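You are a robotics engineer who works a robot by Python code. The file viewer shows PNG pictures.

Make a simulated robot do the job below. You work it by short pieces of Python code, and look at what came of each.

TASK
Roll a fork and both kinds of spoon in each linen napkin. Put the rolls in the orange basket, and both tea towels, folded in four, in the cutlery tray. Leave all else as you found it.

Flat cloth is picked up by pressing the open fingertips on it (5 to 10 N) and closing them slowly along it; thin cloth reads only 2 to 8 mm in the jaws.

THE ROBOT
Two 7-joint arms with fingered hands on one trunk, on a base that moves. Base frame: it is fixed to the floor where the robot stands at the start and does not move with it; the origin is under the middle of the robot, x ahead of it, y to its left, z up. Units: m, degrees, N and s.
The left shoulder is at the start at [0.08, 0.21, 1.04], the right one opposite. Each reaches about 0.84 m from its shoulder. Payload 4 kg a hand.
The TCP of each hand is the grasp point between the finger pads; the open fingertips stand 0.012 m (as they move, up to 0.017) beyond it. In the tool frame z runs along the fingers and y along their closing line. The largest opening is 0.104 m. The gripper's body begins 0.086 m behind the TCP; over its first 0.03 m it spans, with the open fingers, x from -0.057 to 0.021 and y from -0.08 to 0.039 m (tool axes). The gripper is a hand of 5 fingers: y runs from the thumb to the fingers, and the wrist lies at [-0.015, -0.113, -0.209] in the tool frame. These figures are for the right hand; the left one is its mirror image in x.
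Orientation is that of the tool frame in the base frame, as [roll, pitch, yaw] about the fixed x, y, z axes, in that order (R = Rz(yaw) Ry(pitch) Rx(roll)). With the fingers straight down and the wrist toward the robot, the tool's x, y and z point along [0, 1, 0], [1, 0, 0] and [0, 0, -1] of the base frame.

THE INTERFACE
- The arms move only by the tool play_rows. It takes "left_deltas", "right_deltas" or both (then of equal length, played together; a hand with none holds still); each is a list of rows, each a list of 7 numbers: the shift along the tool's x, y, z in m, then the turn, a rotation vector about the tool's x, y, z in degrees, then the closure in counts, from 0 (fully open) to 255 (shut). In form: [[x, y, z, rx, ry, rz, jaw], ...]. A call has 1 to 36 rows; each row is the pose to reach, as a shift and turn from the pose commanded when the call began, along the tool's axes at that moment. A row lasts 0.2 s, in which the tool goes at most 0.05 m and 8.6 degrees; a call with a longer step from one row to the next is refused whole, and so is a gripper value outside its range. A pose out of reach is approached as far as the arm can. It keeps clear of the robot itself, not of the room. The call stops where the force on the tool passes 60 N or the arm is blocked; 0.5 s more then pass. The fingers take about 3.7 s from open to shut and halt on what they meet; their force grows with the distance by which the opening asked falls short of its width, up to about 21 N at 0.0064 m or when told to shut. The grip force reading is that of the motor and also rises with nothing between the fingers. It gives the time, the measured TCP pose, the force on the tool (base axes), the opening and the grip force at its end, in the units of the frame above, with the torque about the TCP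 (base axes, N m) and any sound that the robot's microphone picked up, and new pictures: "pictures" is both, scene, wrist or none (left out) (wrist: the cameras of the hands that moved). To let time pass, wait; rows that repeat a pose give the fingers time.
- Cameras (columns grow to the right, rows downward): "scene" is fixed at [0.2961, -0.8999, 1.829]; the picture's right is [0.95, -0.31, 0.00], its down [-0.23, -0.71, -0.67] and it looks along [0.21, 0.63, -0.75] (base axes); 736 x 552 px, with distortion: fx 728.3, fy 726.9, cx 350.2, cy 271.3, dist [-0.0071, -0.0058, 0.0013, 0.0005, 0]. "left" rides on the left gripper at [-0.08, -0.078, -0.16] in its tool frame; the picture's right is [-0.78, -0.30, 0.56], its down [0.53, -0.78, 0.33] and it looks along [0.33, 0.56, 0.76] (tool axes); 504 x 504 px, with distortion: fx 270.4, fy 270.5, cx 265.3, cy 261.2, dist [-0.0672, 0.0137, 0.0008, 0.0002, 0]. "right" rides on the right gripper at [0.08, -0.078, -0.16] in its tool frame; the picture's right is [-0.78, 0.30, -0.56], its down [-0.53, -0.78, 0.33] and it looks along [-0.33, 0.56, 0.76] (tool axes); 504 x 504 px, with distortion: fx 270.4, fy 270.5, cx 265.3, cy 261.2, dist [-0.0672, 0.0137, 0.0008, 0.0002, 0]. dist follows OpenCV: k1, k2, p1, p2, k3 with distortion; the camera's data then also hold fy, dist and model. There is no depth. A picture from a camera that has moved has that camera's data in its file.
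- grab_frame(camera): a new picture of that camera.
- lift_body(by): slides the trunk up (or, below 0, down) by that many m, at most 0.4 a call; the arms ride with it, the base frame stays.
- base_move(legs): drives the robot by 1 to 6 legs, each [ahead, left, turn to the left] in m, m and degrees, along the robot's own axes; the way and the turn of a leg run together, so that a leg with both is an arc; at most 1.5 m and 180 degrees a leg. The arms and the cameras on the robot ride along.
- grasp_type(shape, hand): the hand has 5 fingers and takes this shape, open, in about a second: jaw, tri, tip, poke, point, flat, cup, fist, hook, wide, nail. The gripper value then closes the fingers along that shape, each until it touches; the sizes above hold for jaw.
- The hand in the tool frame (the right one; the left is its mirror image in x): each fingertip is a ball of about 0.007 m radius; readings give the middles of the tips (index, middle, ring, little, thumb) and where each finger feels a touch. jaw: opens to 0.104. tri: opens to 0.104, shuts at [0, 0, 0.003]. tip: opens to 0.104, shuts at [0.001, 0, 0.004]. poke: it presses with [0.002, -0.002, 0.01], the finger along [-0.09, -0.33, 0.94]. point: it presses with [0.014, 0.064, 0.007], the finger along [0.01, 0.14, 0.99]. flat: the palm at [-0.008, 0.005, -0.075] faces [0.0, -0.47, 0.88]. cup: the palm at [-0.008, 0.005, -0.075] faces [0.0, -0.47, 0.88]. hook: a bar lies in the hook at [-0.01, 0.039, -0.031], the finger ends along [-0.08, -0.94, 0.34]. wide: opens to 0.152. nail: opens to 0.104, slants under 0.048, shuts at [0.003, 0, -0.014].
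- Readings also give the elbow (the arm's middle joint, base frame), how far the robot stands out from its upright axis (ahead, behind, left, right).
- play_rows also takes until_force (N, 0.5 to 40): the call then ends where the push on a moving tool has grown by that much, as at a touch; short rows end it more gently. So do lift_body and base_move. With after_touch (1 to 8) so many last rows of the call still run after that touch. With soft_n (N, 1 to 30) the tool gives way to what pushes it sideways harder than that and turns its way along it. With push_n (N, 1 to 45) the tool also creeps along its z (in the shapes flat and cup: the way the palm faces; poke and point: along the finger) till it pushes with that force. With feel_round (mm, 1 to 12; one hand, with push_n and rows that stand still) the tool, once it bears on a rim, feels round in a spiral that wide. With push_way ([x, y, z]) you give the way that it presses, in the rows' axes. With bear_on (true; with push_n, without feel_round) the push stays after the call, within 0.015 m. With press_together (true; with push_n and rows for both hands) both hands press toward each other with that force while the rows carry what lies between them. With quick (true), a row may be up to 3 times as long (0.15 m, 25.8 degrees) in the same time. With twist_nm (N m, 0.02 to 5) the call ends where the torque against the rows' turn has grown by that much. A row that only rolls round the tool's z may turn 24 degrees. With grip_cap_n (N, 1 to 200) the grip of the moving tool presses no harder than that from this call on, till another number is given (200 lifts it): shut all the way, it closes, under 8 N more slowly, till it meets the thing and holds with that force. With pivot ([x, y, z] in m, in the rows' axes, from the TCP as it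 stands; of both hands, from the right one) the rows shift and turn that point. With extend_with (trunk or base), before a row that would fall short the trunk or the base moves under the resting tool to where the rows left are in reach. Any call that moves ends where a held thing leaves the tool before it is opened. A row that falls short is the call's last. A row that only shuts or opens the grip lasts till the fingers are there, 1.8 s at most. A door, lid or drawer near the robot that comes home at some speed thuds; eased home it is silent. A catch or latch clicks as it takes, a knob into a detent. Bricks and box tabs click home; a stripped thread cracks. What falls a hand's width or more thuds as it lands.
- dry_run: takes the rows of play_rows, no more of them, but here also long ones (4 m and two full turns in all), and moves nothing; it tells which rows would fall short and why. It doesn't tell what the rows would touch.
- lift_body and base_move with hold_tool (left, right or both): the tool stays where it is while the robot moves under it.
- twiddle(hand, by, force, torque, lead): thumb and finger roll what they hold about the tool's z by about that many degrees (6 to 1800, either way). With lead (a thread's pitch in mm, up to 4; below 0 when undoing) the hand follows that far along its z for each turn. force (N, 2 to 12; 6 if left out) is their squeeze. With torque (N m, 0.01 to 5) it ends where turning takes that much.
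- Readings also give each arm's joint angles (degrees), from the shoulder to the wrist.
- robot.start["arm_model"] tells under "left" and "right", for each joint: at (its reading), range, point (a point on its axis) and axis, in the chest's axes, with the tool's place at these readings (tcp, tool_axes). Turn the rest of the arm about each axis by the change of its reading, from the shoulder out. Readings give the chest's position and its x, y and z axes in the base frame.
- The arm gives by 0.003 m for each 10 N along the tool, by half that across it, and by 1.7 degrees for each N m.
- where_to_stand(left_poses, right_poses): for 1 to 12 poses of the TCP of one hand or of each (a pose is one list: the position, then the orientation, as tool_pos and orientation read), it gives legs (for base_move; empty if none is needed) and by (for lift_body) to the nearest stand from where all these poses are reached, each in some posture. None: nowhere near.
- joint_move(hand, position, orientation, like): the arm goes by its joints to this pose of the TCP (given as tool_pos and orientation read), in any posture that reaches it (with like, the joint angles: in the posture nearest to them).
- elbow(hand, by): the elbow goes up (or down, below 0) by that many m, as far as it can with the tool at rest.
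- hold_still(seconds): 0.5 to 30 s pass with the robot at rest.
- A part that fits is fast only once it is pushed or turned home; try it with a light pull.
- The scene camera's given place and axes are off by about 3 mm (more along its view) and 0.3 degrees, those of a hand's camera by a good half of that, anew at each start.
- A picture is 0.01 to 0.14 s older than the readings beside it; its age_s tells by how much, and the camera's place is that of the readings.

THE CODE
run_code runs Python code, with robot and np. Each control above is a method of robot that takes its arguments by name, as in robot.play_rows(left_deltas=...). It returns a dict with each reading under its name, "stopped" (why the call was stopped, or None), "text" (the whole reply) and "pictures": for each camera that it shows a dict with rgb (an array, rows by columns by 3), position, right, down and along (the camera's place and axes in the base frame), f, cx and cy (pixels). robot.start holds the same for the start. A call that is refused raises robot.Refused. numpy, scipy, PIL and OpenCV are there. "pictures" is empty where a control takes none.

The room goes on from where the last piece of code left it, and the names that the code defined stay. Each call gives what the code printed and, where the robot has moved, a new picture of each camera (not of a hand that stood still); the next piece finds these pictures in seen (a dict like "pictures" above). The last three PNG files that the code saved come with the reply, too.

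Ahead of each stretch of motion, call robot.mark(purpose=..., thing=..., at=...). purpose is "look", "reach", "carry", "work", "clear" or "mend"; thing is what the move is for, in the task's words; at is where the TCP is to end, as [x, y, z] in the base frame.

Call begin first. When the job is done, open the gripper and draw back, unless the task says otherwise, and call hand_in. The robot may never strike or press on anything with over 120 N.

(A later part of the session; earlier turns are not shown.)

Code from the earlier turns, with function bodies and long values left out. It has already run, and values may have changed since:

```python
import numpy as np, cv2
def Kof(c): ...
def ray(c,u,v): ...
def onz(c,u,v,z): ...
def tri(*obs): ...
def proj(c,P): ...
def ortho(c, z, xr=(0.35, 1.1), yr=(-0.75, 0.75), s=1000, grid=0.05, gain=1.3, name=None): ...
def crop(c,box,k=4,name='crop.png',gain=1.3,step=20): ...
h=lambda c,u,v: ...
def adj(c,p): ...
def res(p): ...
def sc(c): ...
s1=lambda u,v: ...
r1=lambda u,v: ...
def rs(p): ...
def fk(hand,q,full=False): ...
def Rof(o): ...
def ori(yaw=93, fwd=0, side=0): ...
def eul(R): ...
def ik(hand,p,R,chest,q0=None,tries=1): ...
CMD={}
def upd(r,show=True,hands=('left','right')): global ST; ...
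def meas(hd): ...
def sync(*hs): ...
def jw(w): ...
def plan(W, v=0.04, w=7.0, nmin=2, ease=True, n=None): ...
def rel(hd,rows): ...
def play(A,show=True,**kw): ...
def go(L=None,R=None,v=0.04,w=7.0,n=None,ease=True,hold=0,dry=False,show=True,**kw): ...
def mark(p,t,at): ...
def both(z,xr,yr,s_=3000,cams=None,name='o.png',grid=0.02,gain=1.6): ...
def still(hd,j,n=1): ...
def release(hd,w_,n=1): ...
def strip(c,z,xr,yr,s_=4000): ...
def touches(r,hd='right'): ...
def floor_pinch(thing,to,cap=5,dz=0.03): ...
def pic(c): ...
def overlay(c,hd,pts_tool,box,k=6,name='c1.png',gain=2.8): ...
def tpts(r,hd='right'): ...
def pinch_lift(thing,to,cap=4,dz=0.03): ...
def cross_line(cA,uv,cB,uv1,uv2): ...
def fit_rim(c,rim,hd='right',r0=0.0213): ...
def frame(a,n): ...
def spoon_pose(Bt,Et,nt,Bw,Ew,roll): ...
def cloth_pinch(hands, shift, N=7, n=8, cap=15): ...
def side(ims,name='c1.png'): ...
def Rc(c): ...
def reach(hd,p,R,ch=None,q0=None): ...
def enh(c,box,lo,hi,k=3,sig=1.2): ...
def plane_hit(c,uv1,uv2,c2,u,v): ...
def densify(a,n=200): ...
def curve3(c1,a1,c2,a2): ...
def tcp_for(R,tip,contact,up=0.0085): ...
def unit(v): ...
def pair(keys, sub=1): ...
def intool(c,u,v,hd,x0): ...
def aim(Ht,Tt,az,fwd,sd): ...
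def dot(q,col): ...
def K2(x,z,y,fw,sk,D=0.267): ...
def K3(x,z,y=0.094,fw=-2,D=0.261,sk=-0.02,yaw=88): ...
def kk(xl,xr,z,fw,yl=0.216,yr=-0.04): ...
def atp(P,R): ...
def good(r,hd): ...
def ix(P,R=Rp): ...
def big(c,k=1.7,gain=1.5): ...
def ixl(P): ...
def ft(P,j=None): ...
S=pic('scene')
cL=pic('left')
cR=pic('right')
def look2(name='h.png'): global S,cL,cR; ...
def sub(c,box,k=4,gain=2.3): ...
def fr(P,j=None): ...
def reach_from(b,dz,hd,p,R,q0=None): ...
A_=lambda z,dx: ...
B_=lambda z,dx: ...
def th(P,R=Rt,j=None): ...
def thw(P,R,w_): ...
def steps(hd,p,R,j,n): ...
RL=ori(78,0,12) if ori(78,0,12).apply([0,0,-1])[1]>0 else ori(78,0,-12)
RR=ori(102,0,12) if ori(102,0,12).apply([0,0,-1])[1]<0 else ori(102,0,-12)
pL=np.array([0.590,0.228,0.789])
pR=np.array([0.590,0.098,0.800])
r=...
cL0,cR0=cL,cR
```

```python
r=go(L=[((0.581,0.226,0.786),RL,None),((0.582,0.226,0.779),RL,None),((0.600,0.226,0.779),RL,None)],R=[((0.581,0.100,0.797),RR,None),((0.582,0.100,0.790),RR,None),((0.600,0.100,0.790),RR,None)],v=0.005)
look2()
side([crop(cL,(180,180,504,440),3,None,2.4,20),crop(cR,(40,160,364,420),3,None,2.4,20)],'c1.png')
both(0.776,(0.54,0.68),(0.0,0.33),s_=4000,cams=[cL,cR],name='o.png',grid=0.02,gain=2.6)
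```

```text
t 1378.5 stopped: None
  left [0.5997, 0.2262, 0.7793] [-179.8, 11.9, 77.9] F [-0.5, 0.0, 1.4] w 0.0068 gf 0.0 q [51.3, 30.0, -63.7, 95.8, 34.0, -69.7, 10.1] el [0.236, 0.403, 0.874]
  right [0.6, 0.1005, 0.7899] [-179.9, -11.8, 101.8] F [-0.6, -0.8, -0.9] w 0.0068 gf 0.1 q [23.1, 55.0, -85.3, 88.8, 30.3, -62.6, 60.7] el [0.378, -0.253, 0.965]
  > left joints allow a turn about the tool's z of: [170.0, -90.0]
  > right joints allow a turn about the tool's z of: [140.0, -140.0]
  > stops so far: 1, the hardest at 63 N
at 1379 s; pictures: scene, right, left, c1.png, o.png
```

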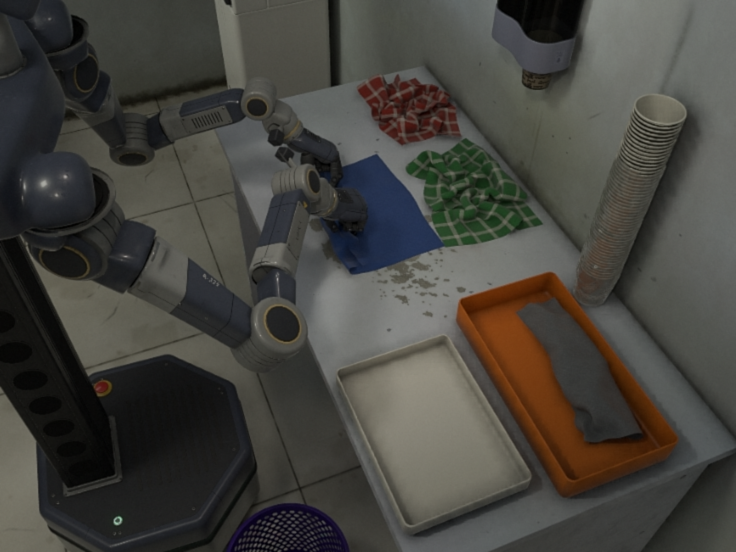

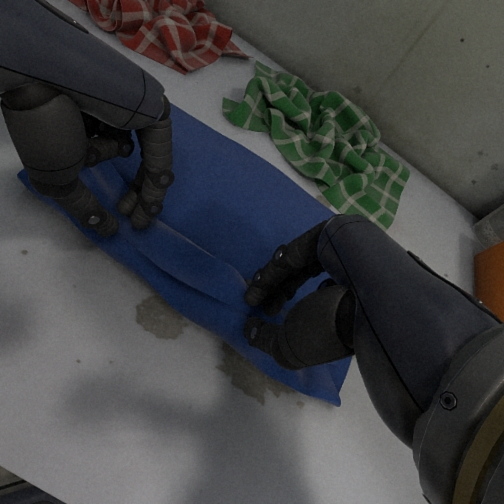

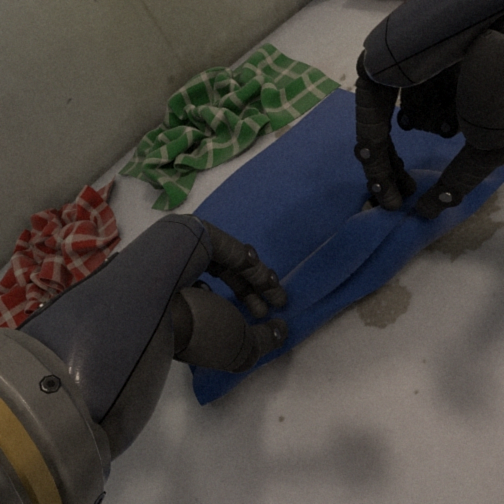

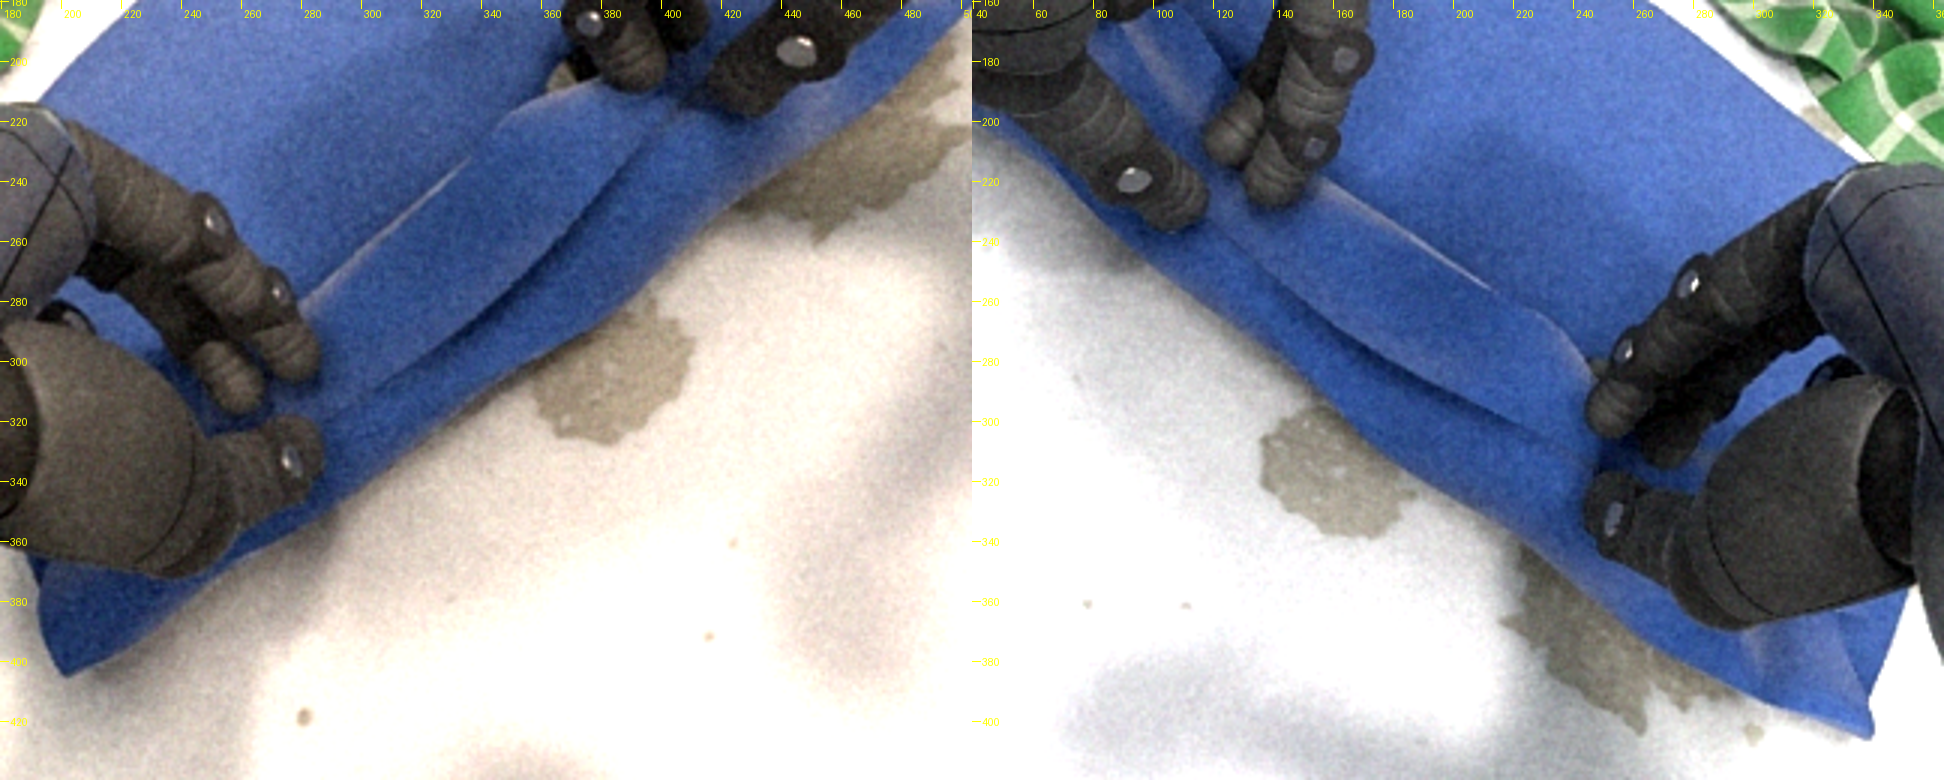

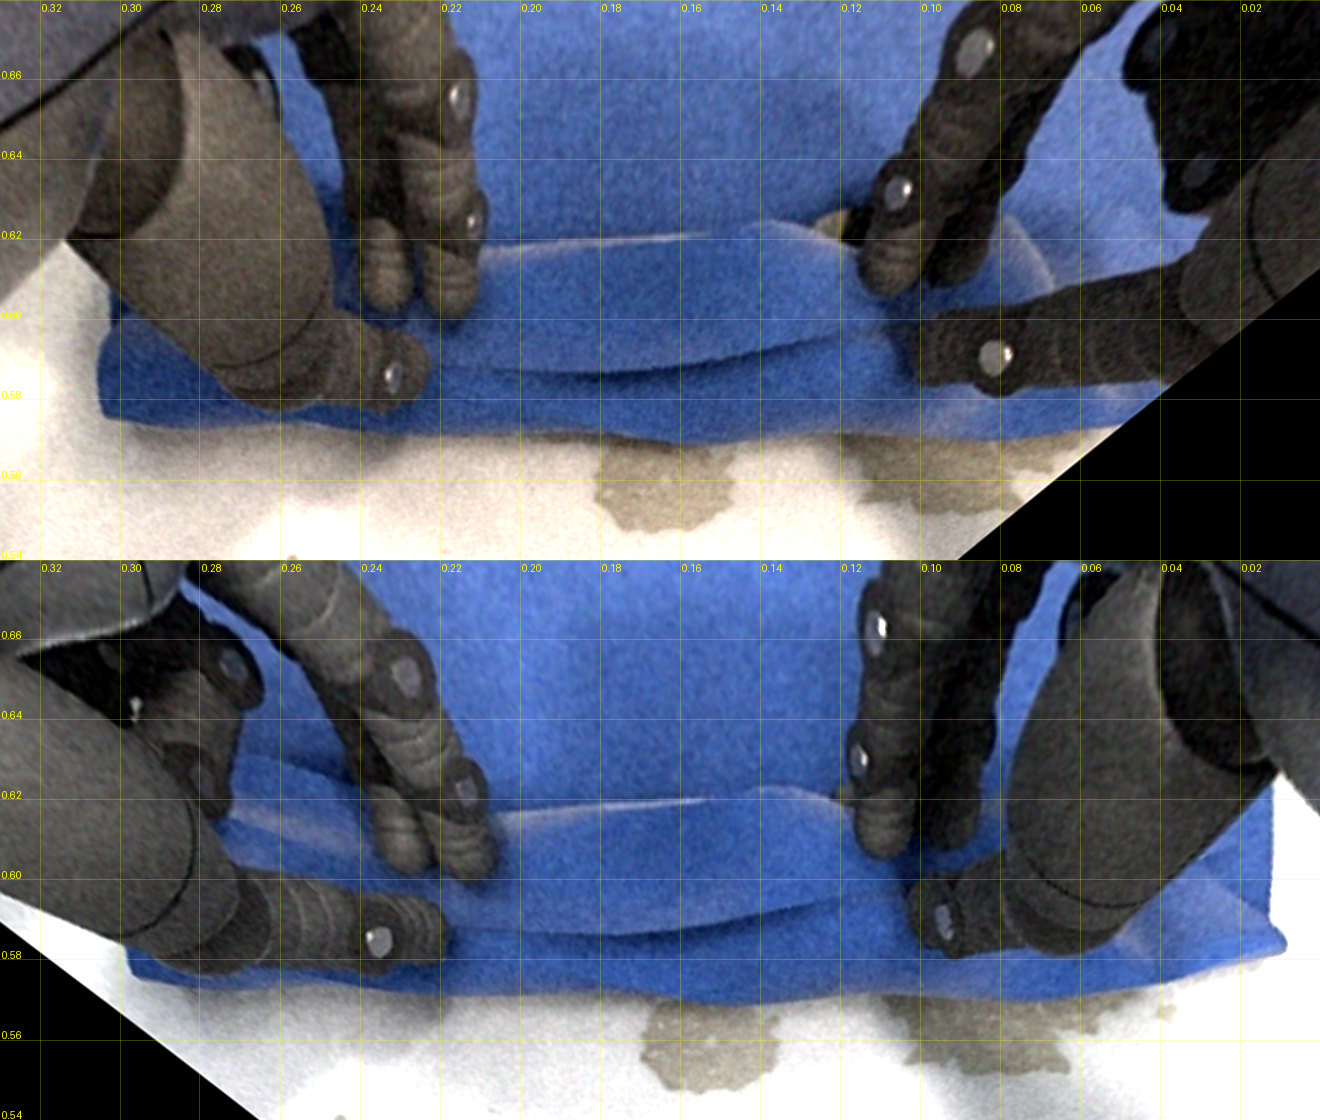

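```python
r=go(L=[((0.600,0.226,0.7735),RL,None),((0.618,0.226,0.7735),RL,None),((0.632,0.226,0.7725),RL,None)],R=[((0.600,0.100,0.789),RR,None),((0.618,0.100,0.789),RR,None),((0.632,0.100,0.788),RR,None)],v=0.005)
look2()
side([crop(cL,(180,180,504,440),3,None,2.4,20),crop(cR,(40,160,364,420),3,None,2.4,20)],'c1.png')
both(0.772,(0.54,0.70),(0.0,0.33),s_=4000,cams=[cL,cR],name='o.png',grid=0.02,gain=2.6)
```

```text
t 1380.9 stopped: None
  left [0.6318, 0.2257, 0.7731] [-179.9, 11.9, 77.9] F [-0.8, -0.4, 2.8] w 0.0068 gf 0.1 q [45.8, 35.3, -62.0, 87.9, 37.0, -65.7, 11.0] el [0.264, 0.412, 0.888]
  right [0.6323, 0.0999, 0.7873] [-179.9, -11.8, 101.8] F [-1.2, -0.4, -0.4] w 0.0062 gf 0.0 q [20.2, 56.9, -82.5, 81.4, 33.8, -59.2, 56.6] el [0.388, -0.244, 0.972]
  > left_touch: [-, -, -, -, [0.002, -0.0112, 0.0101]]
  > left joints allow a turn about the tool's z of: [120.0, -160.0]
  > right joints allow a turn about the tool's z of: [120.0, -110.0]
  > stops so far: 1, the hardest at 63 N
at 1381 s; pictures: scene, right, left, c1.png, o.png
```

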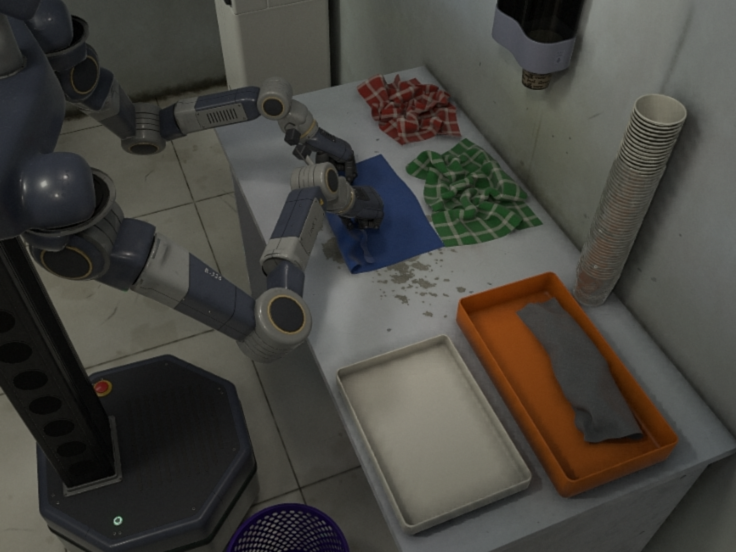

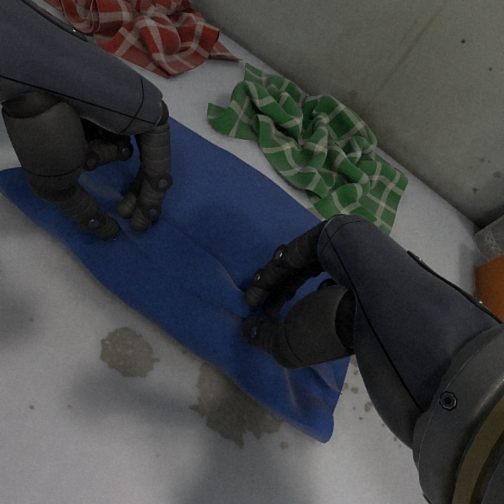

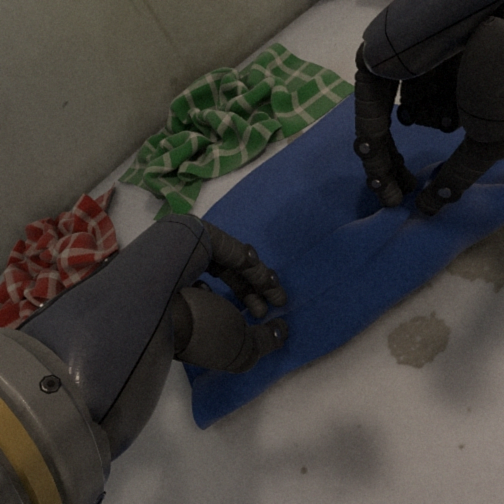

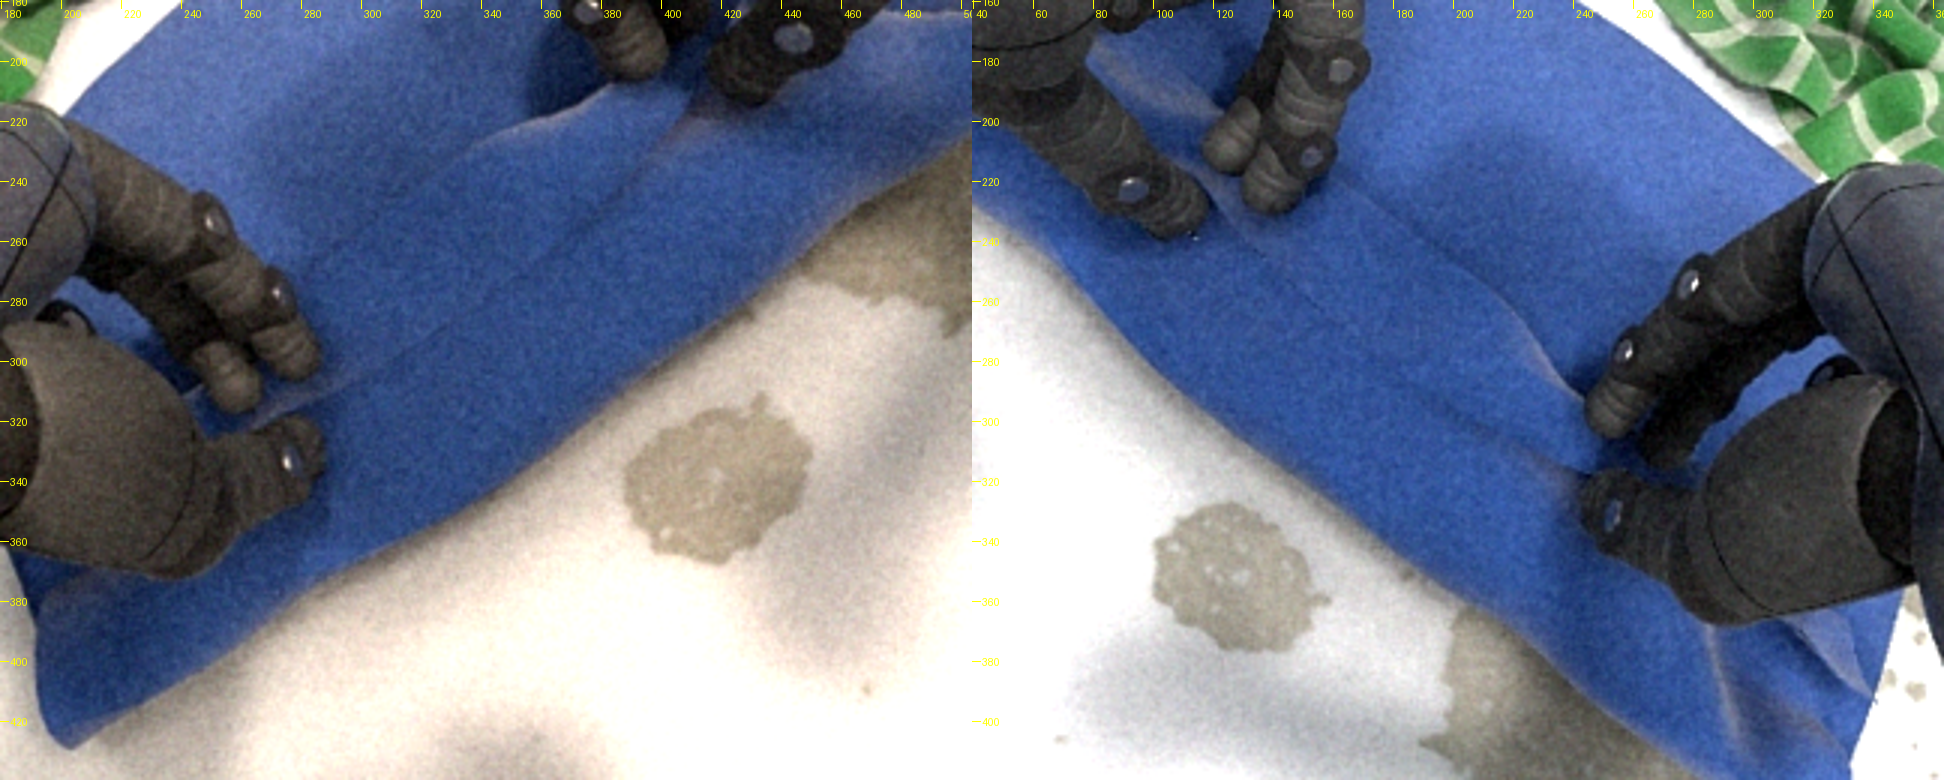

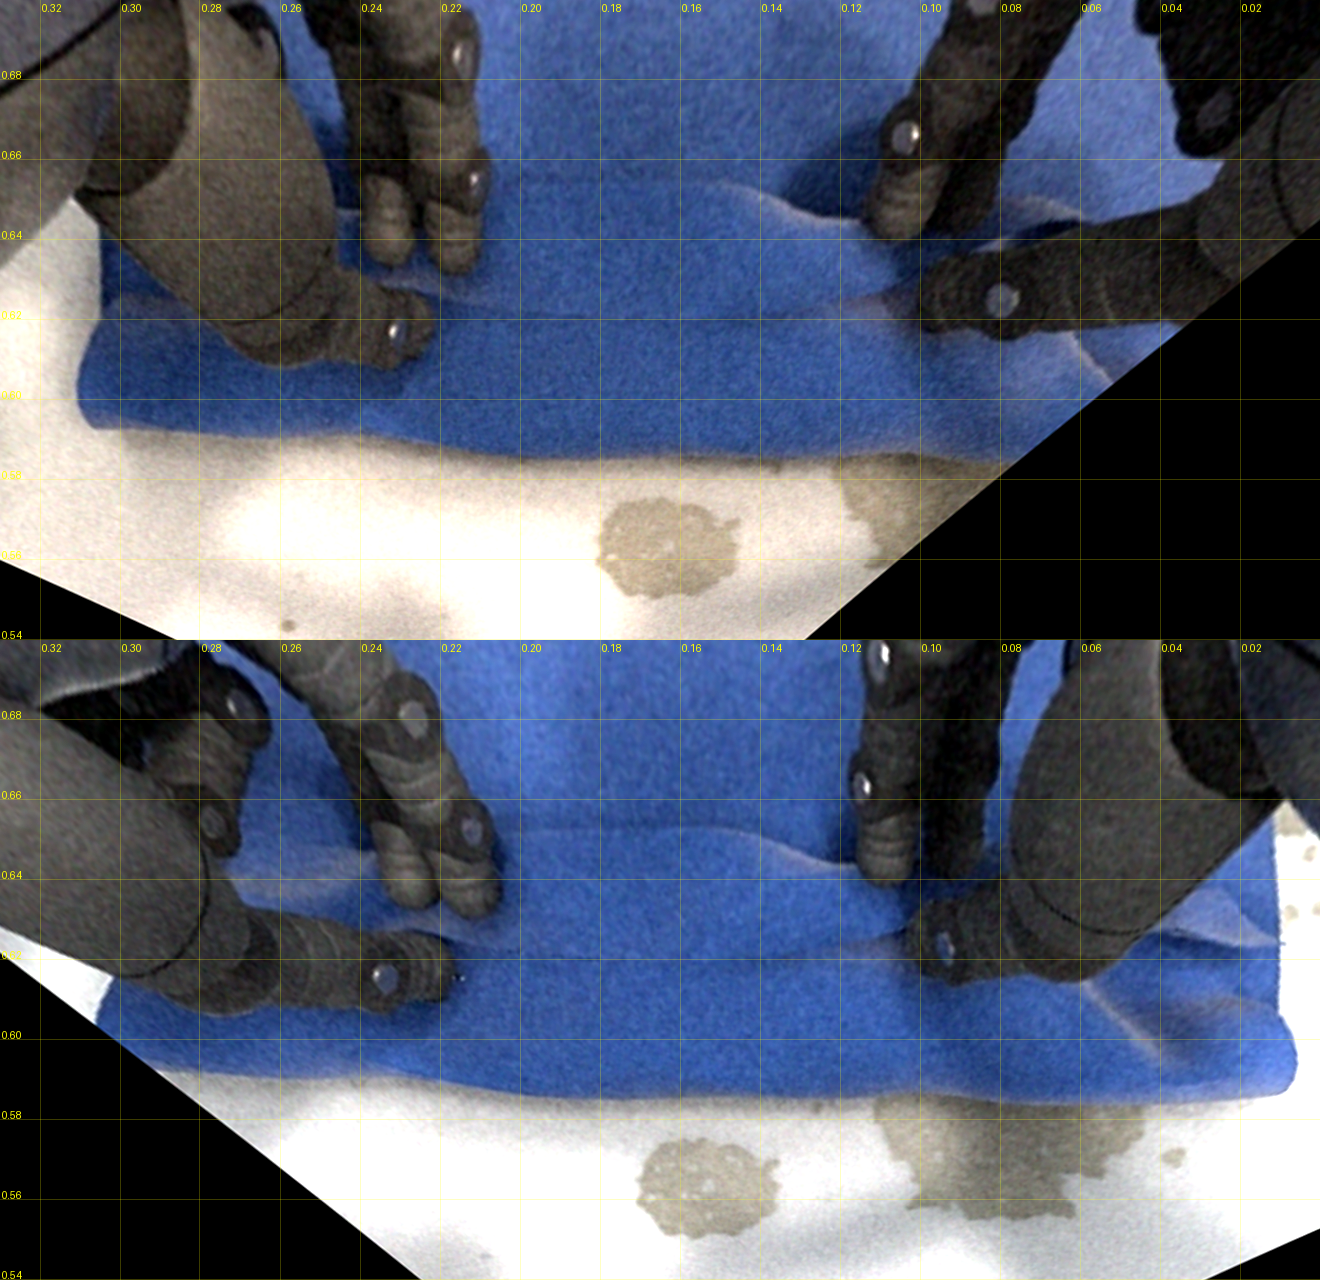

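```python
mark('reach','linen napkin',[0.75,0.06,0.766])
pL,_=CMD['left'];pR,_=CMD['right']
RL2=ori(82,3);RR2=ori(98,3)
r=go(L=[(pL+[0,0,0.025],RL,None),((0.68,0.255,0.825),ori(80,3,-5),jw(0.03)),((0.715,0.268,0.815),RL2,jw(0.045))],R=[(pR+[0,0,0.025],RR,None),((0.69,0.075,0.83),ori(100,3,5),jw(0.03)),((0.735,0.062,0.815),RR2,jw(0.045))],v=0.02)
look2()
side([big(cL,1.8,2.0),big(cR,1.8,2.0)],'c1.png')
crop(S,(260,130,470,310),5,'a.png',2.0,10)
both(0.755,(0.55,0.83),(-0.03,0.35),s_=3000,cams=[cL,cR],name='o.png',grid=0.02,gain=2.4)
```

```text
t 1383.5 stopped: None
  left [0.7147, 0.2674, 0.815] [177.0, 0.0, 82.0] F [0.8, 0.4, 0.7] w 0.0444 gf 0.0 q [36.0, 49.6, -59.1, 76.6, 31.4, -64.6, 16.4] el [0.331, 0.425, 0.936]
  right [0.7354, 0.0621, 0.8149] [176.7, 0.1, 98.0] F [-1.4, 0.3, -1.0] w 0.0436 gf 0.1 q [10.7, 67.8, -79.9, 61.7, 35.7, -59.1, 50.3] el [0.429, -0.21, 1.022]
  > left joints allow a turn about the tool's z of: [90.0, -120.0]
  > right joints allow a turn about the tool's z of: [70.0, -80.0]
  > stops so far: 1, the hardest at 63 N
at 1384 s; pictures: scene, right, left, c1.png, a.png, o.png
```

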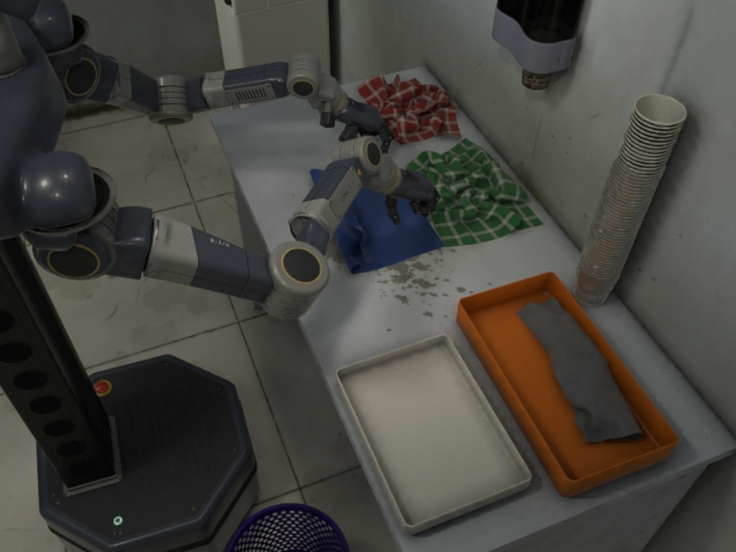

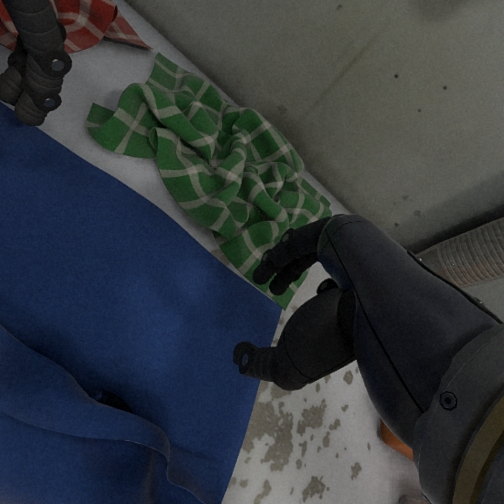

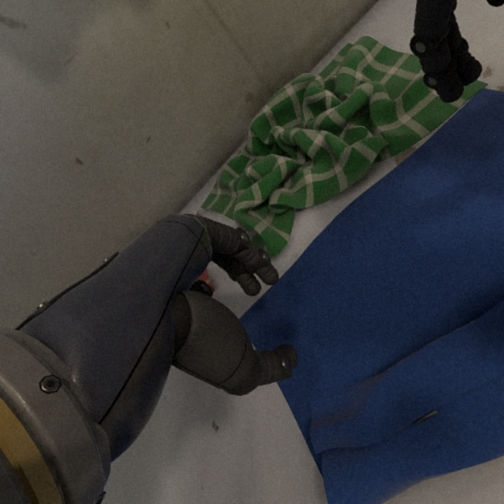

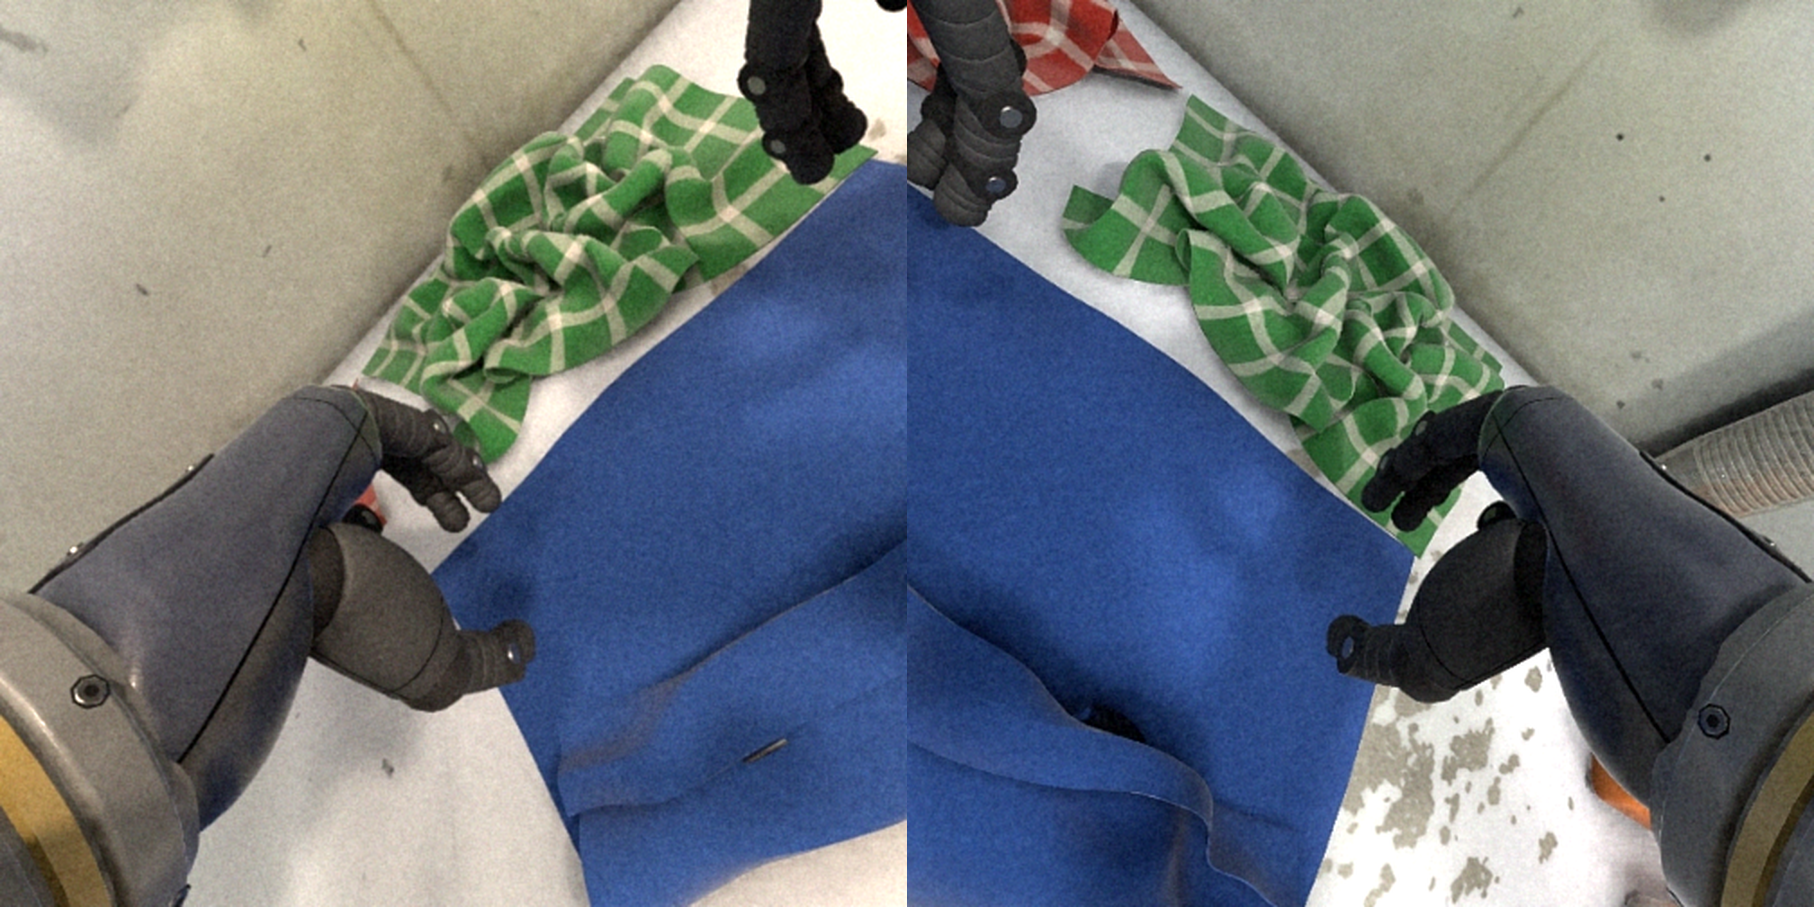

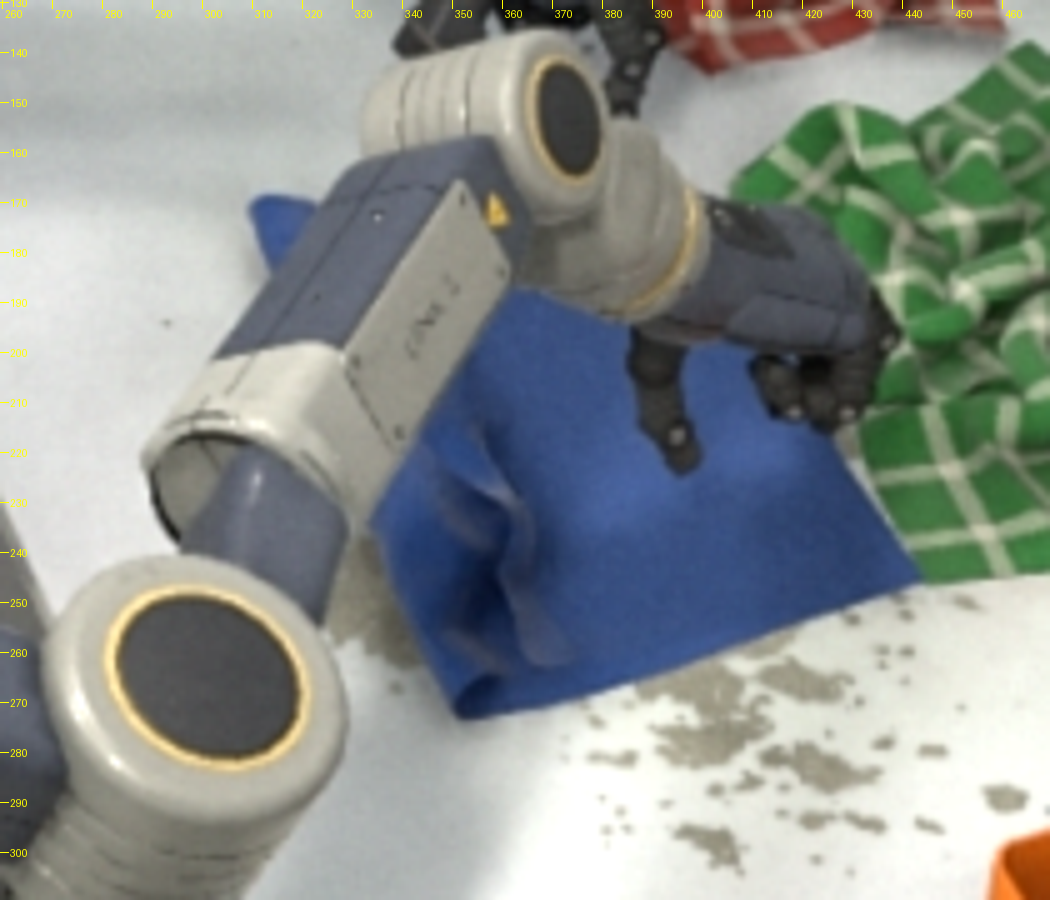

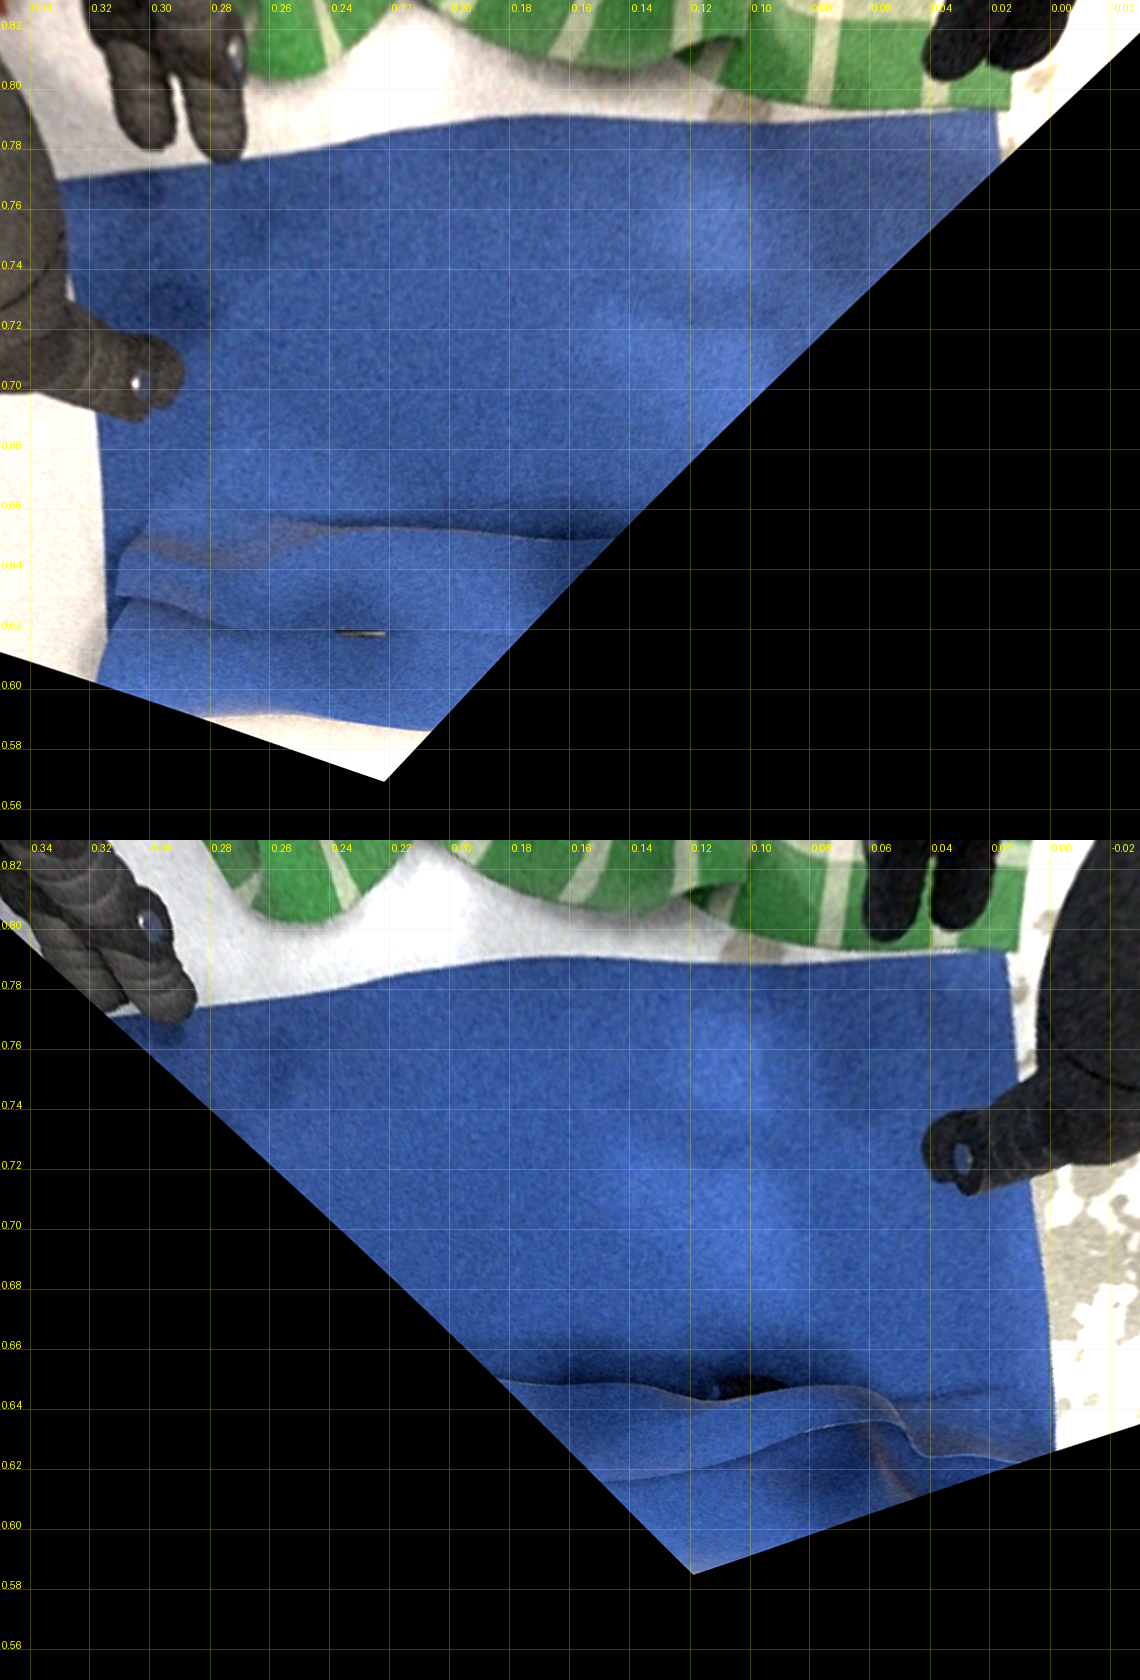

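```python
RL=ori(90,0.5);RR=ori(94,0.5)
pL=np.array([0.7695,0.268,0.766])-RL.apply([0,0.0295,0]);pR=np.array([0.781,0.060,0.766])-RR.apply([0,0.0295,0])
print(reach('left',pL,RL),reach('right',pR,RR),'cams',pL+RL.apply([-0.08,-0.078,-0.16]),pR+RR.apply([0.08,-0.078,-0.16]))
RL=ori(85,0.5);RR=ori(96,0.5)
pL=np.array([0.7695,0.268,0.766])-RL.apply([0,0.0295,0]);pR=np.array([0.781,0.060,0.766])-RR.apply([0,0.0295,0])
print('cams',pL+RL.apply([-0.08,-0.078,-0.16]),pR+RR.apply([0.08,-0.078,-0.16]))
r=go(L=[(pL+[-0.003,0,0.015],RL,None),(pL,RL,None)],R=[(pR+[-0.003,0,0.015],RR,None),(pR,RR,None)],v=0.015)
mark('work','linen napkin',[0.585,0.06,0.775])
r=cloth_pinch(['left','right'],{'left':RL.apply([0,-0.0225,0]),'right':RR.apply([0,-0.0225,0])},N=10,n=11,cap=16)
print(good(r,'left'),good(r,'right'))
look2()
side([big(cL,1.8,2.0),big(cR,1.8,2.0)],'c1.png')
```

```text
([28, 50, -57, 63, 25, -59, 24], np.float64(0.0), 56, [0.35, 0.4, 0.94]) ([3, 60, -66, 48, 27, -57, 44], np.float64(0.0), 46, [0.42, -0.17, 0.98]) cams [0.66060785 0.188      0.92505581] [0.66679259 0.13220919 0.92505581]
cams [0.65404976 0.197795   0.92505581] [0.66434209 0.12817942 0.92505581]
t 1385.1 stopped: None
  left [0.74, 0.2693, 0.7655] [179.7, -0.2, 84.9] F [-0.7, -0.1, 1.0] w 0.0444 gf 0.1 q [29.6, 50.3, -58.0, 63.0, 30.2, -58.1, 17.2] el [0.348, 0.406, 0.939]
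  right [0.7521, 0.0572, 0.7655] [179.3, 0.0, 96.1] F [-0.7, -0.2, -1.8] w 0.0436 gf 0.2 q [5.8, 65.1, -78.6, 49.2, 36.6, -53.2, 47.6] el [0.428, -0.186, 1.009]
  > left joints allow a turn about the tool's z of: [70.0, -90.0]
  > right joints allow a turn about the tool's z of: [50.0, -60.0]
  > stops so far: 1, the hardest at 63 N
t 1386.4 stopped: None
  left [0.7402, 0.2693, 0.7622] [179.6, -0.2, 84.9] F [-1.3, -0.5, 10.8] w 0.046 gf 0.0 q [29.0, 50.3, -57.8, 61.6, 30.4, -57.1, 16.8] el [0.349, 0.404, 0.939]
  right [0.7523, 0.0577, 0.7627] [179.3, -0.1, 96.2] F [-1.7, -1.0, 12.0] w 0.0444 gf 0.0 q [5.0, 64.8, -78.1, 47.3, 37.0, -52.3, 46.6] el [0.428, -0.182, 1.007]
  > left_mean force: [-0.75, -0.38, 6.45]
  > right_mean force: [-1.29, -0.68, 7.73]
  > right_touch: [-, -, -, -, [0.0031, -0.0337, 0.0118]]
  > left joints allow a turn about the tool's z of: [70.0, -90.0]
  > right joints allow a turn about the tool's z of: [50.0, -60.0]
  > stops so far: 1, the hardest at 63 N
t 1389.7 stopped: None
  left [0.7191, 0.2694, 0.7608] [178.6, 0.3, 84.7] F [-0.1, -1.3, 11.1] w 0.0097 gf 16.3 q [33.1, 46.1, -58.8, 68.7, 27.8, -58.4, 17.4] el [0.327, 0.409, 0.923]
  right [0.7307, 0.0576, 0.7619] [178.6, -0.4, 96.2] F [1.0, 2.8, 10.7] w 0.0044 gf 16.2 q [8.8, 62.5, -79.4, 55.7, 32.8, -54.9, 50.8] el [0.419, -0.199, 0.997]
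  > left_mean force: [1.21, -1.16, 10.72]
  > right_mean force: [1.23, 2.11, 10.84]
  > left joints allow a turn about the tool's z of: [80.0, -100.0]
  > right joints allow a turn about the tool's z of: [60.0, -70.0]
  > stops so far: 1, the hardest at 63 N
left [[-0.009, 0.0116, 0.0034], [0.0089, 0.0092, 0.0016], [0.025, -0.005, -0.0659], [0.0365, -0.0055, -0.0692], [-0.0027, -0.0033, -0.0009]]
right [[0.0074, 0.0091, 0.004], [-0.0088, 0.0075, 0.0032], [-0.0265, -0.0042, -0.0651], [-0.0369, -0.0065, -0.0701], [-0.0004, -0.0043, 0.001]]
(0.0167, 0.0167) (0.0147, 0.0158)
at 1390 s; pictures: scene, right, left, c1.png
```

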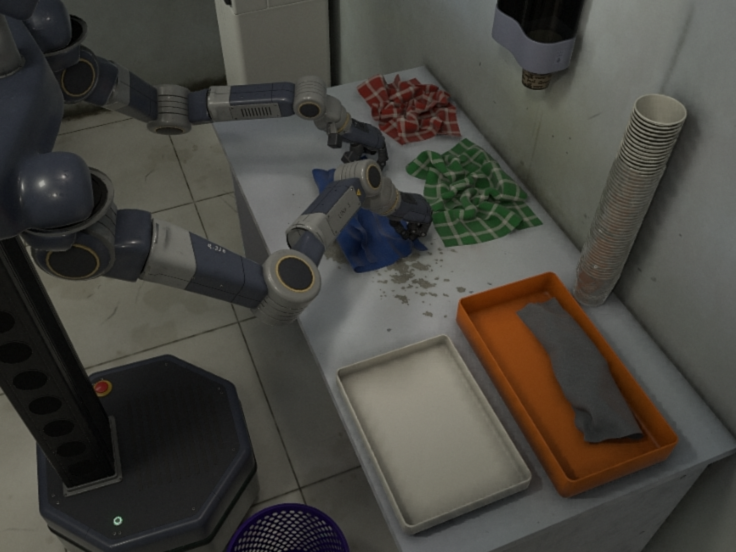

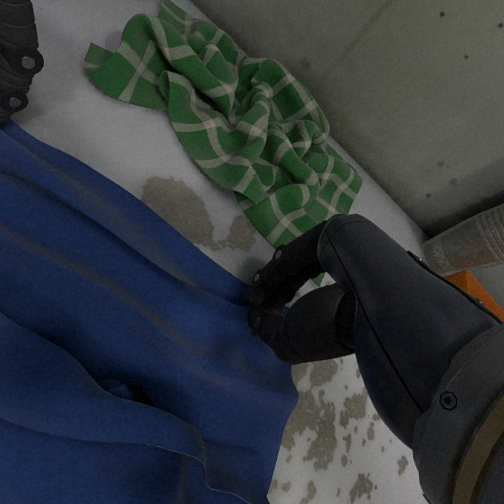

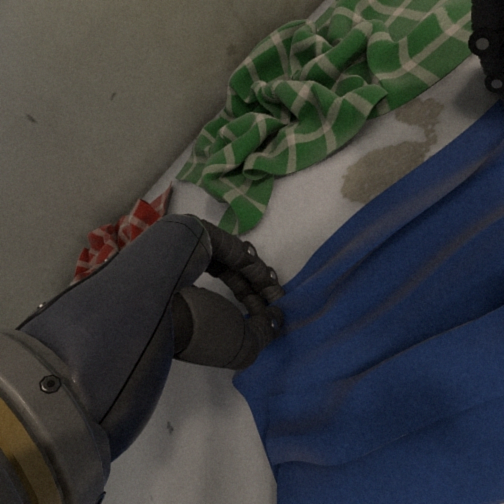

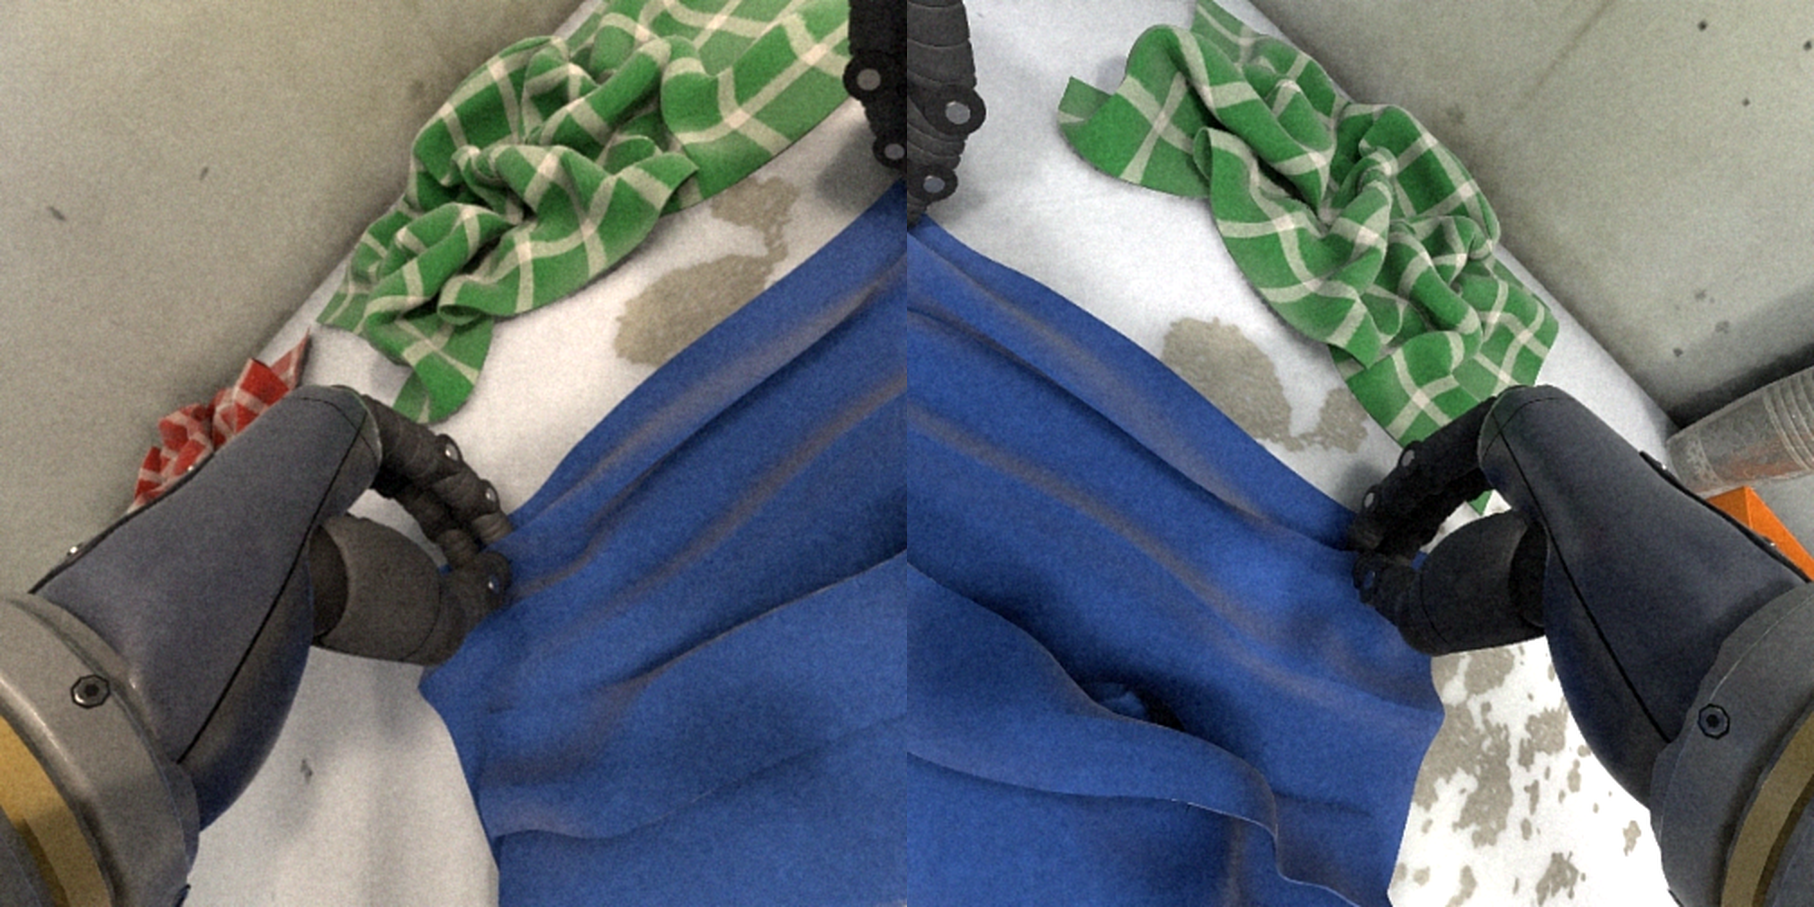

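```python
sync()
pL,_=CMD['left'];pR,_=CMD['right']
RL=ori(85,2);RR=ori(96,2)
r=go(L=[((0.716,0.269,0.785),RL,255),((0.697,0.268,0.817),RL,255),((0.662,0.267,0.836),RL,255),((0.635,0.267,0.836),RL,255)],R=[((0.727,0.058,0.788),RR,255),((0.702,0.059,0.825),RR,255),((0.662,0.059,0.846),RR,255),((0.632,0.059,0.846),RR,255)],v=0.012);sync()
print(good(r,'left'),good(r,'right'))
look2()
side([big(cL,1.8,2.0),big(cR,1.8,2.0)],'c1.png')
crop(S,(260,130,470,310),5,'a.png',2.0,10)
```

```text
t 1393.3 stopped: None
  left [0.6342, 0.2683, 0.8306] [179.1, -0.3, 85.2] F [0.5, -0.6, 0.3] w 0.0068 gf 16.4 q [44.5, 40.6, -61.0, 96.8, 24.3, -78.2, 20.8] el [0.283, 0.425, 0.904]
  right [0.6317, 0.0574, 0.8401] [178.8, 0.4, 95.6] F [-0.4, 0.7, 0.3] w 0.0035 gf 16.1 q [19.1, 63.6, -81.3, 88.6, 29.6, -78.1, 61.4] el [0.407, -0.245, 1.002]
  > left joints allow a turn about the tool's z of: [180.0, -70.0]
  > right joints allow a turn about the tool's z of: [120.0, -140.0]
  > stops so far: 1, the hardest at 63 N
(0.0148, 0.0158) (0.0097, 0.0097)
at 1393 s; pictures: scene, right, left, c1.png, a.png
```

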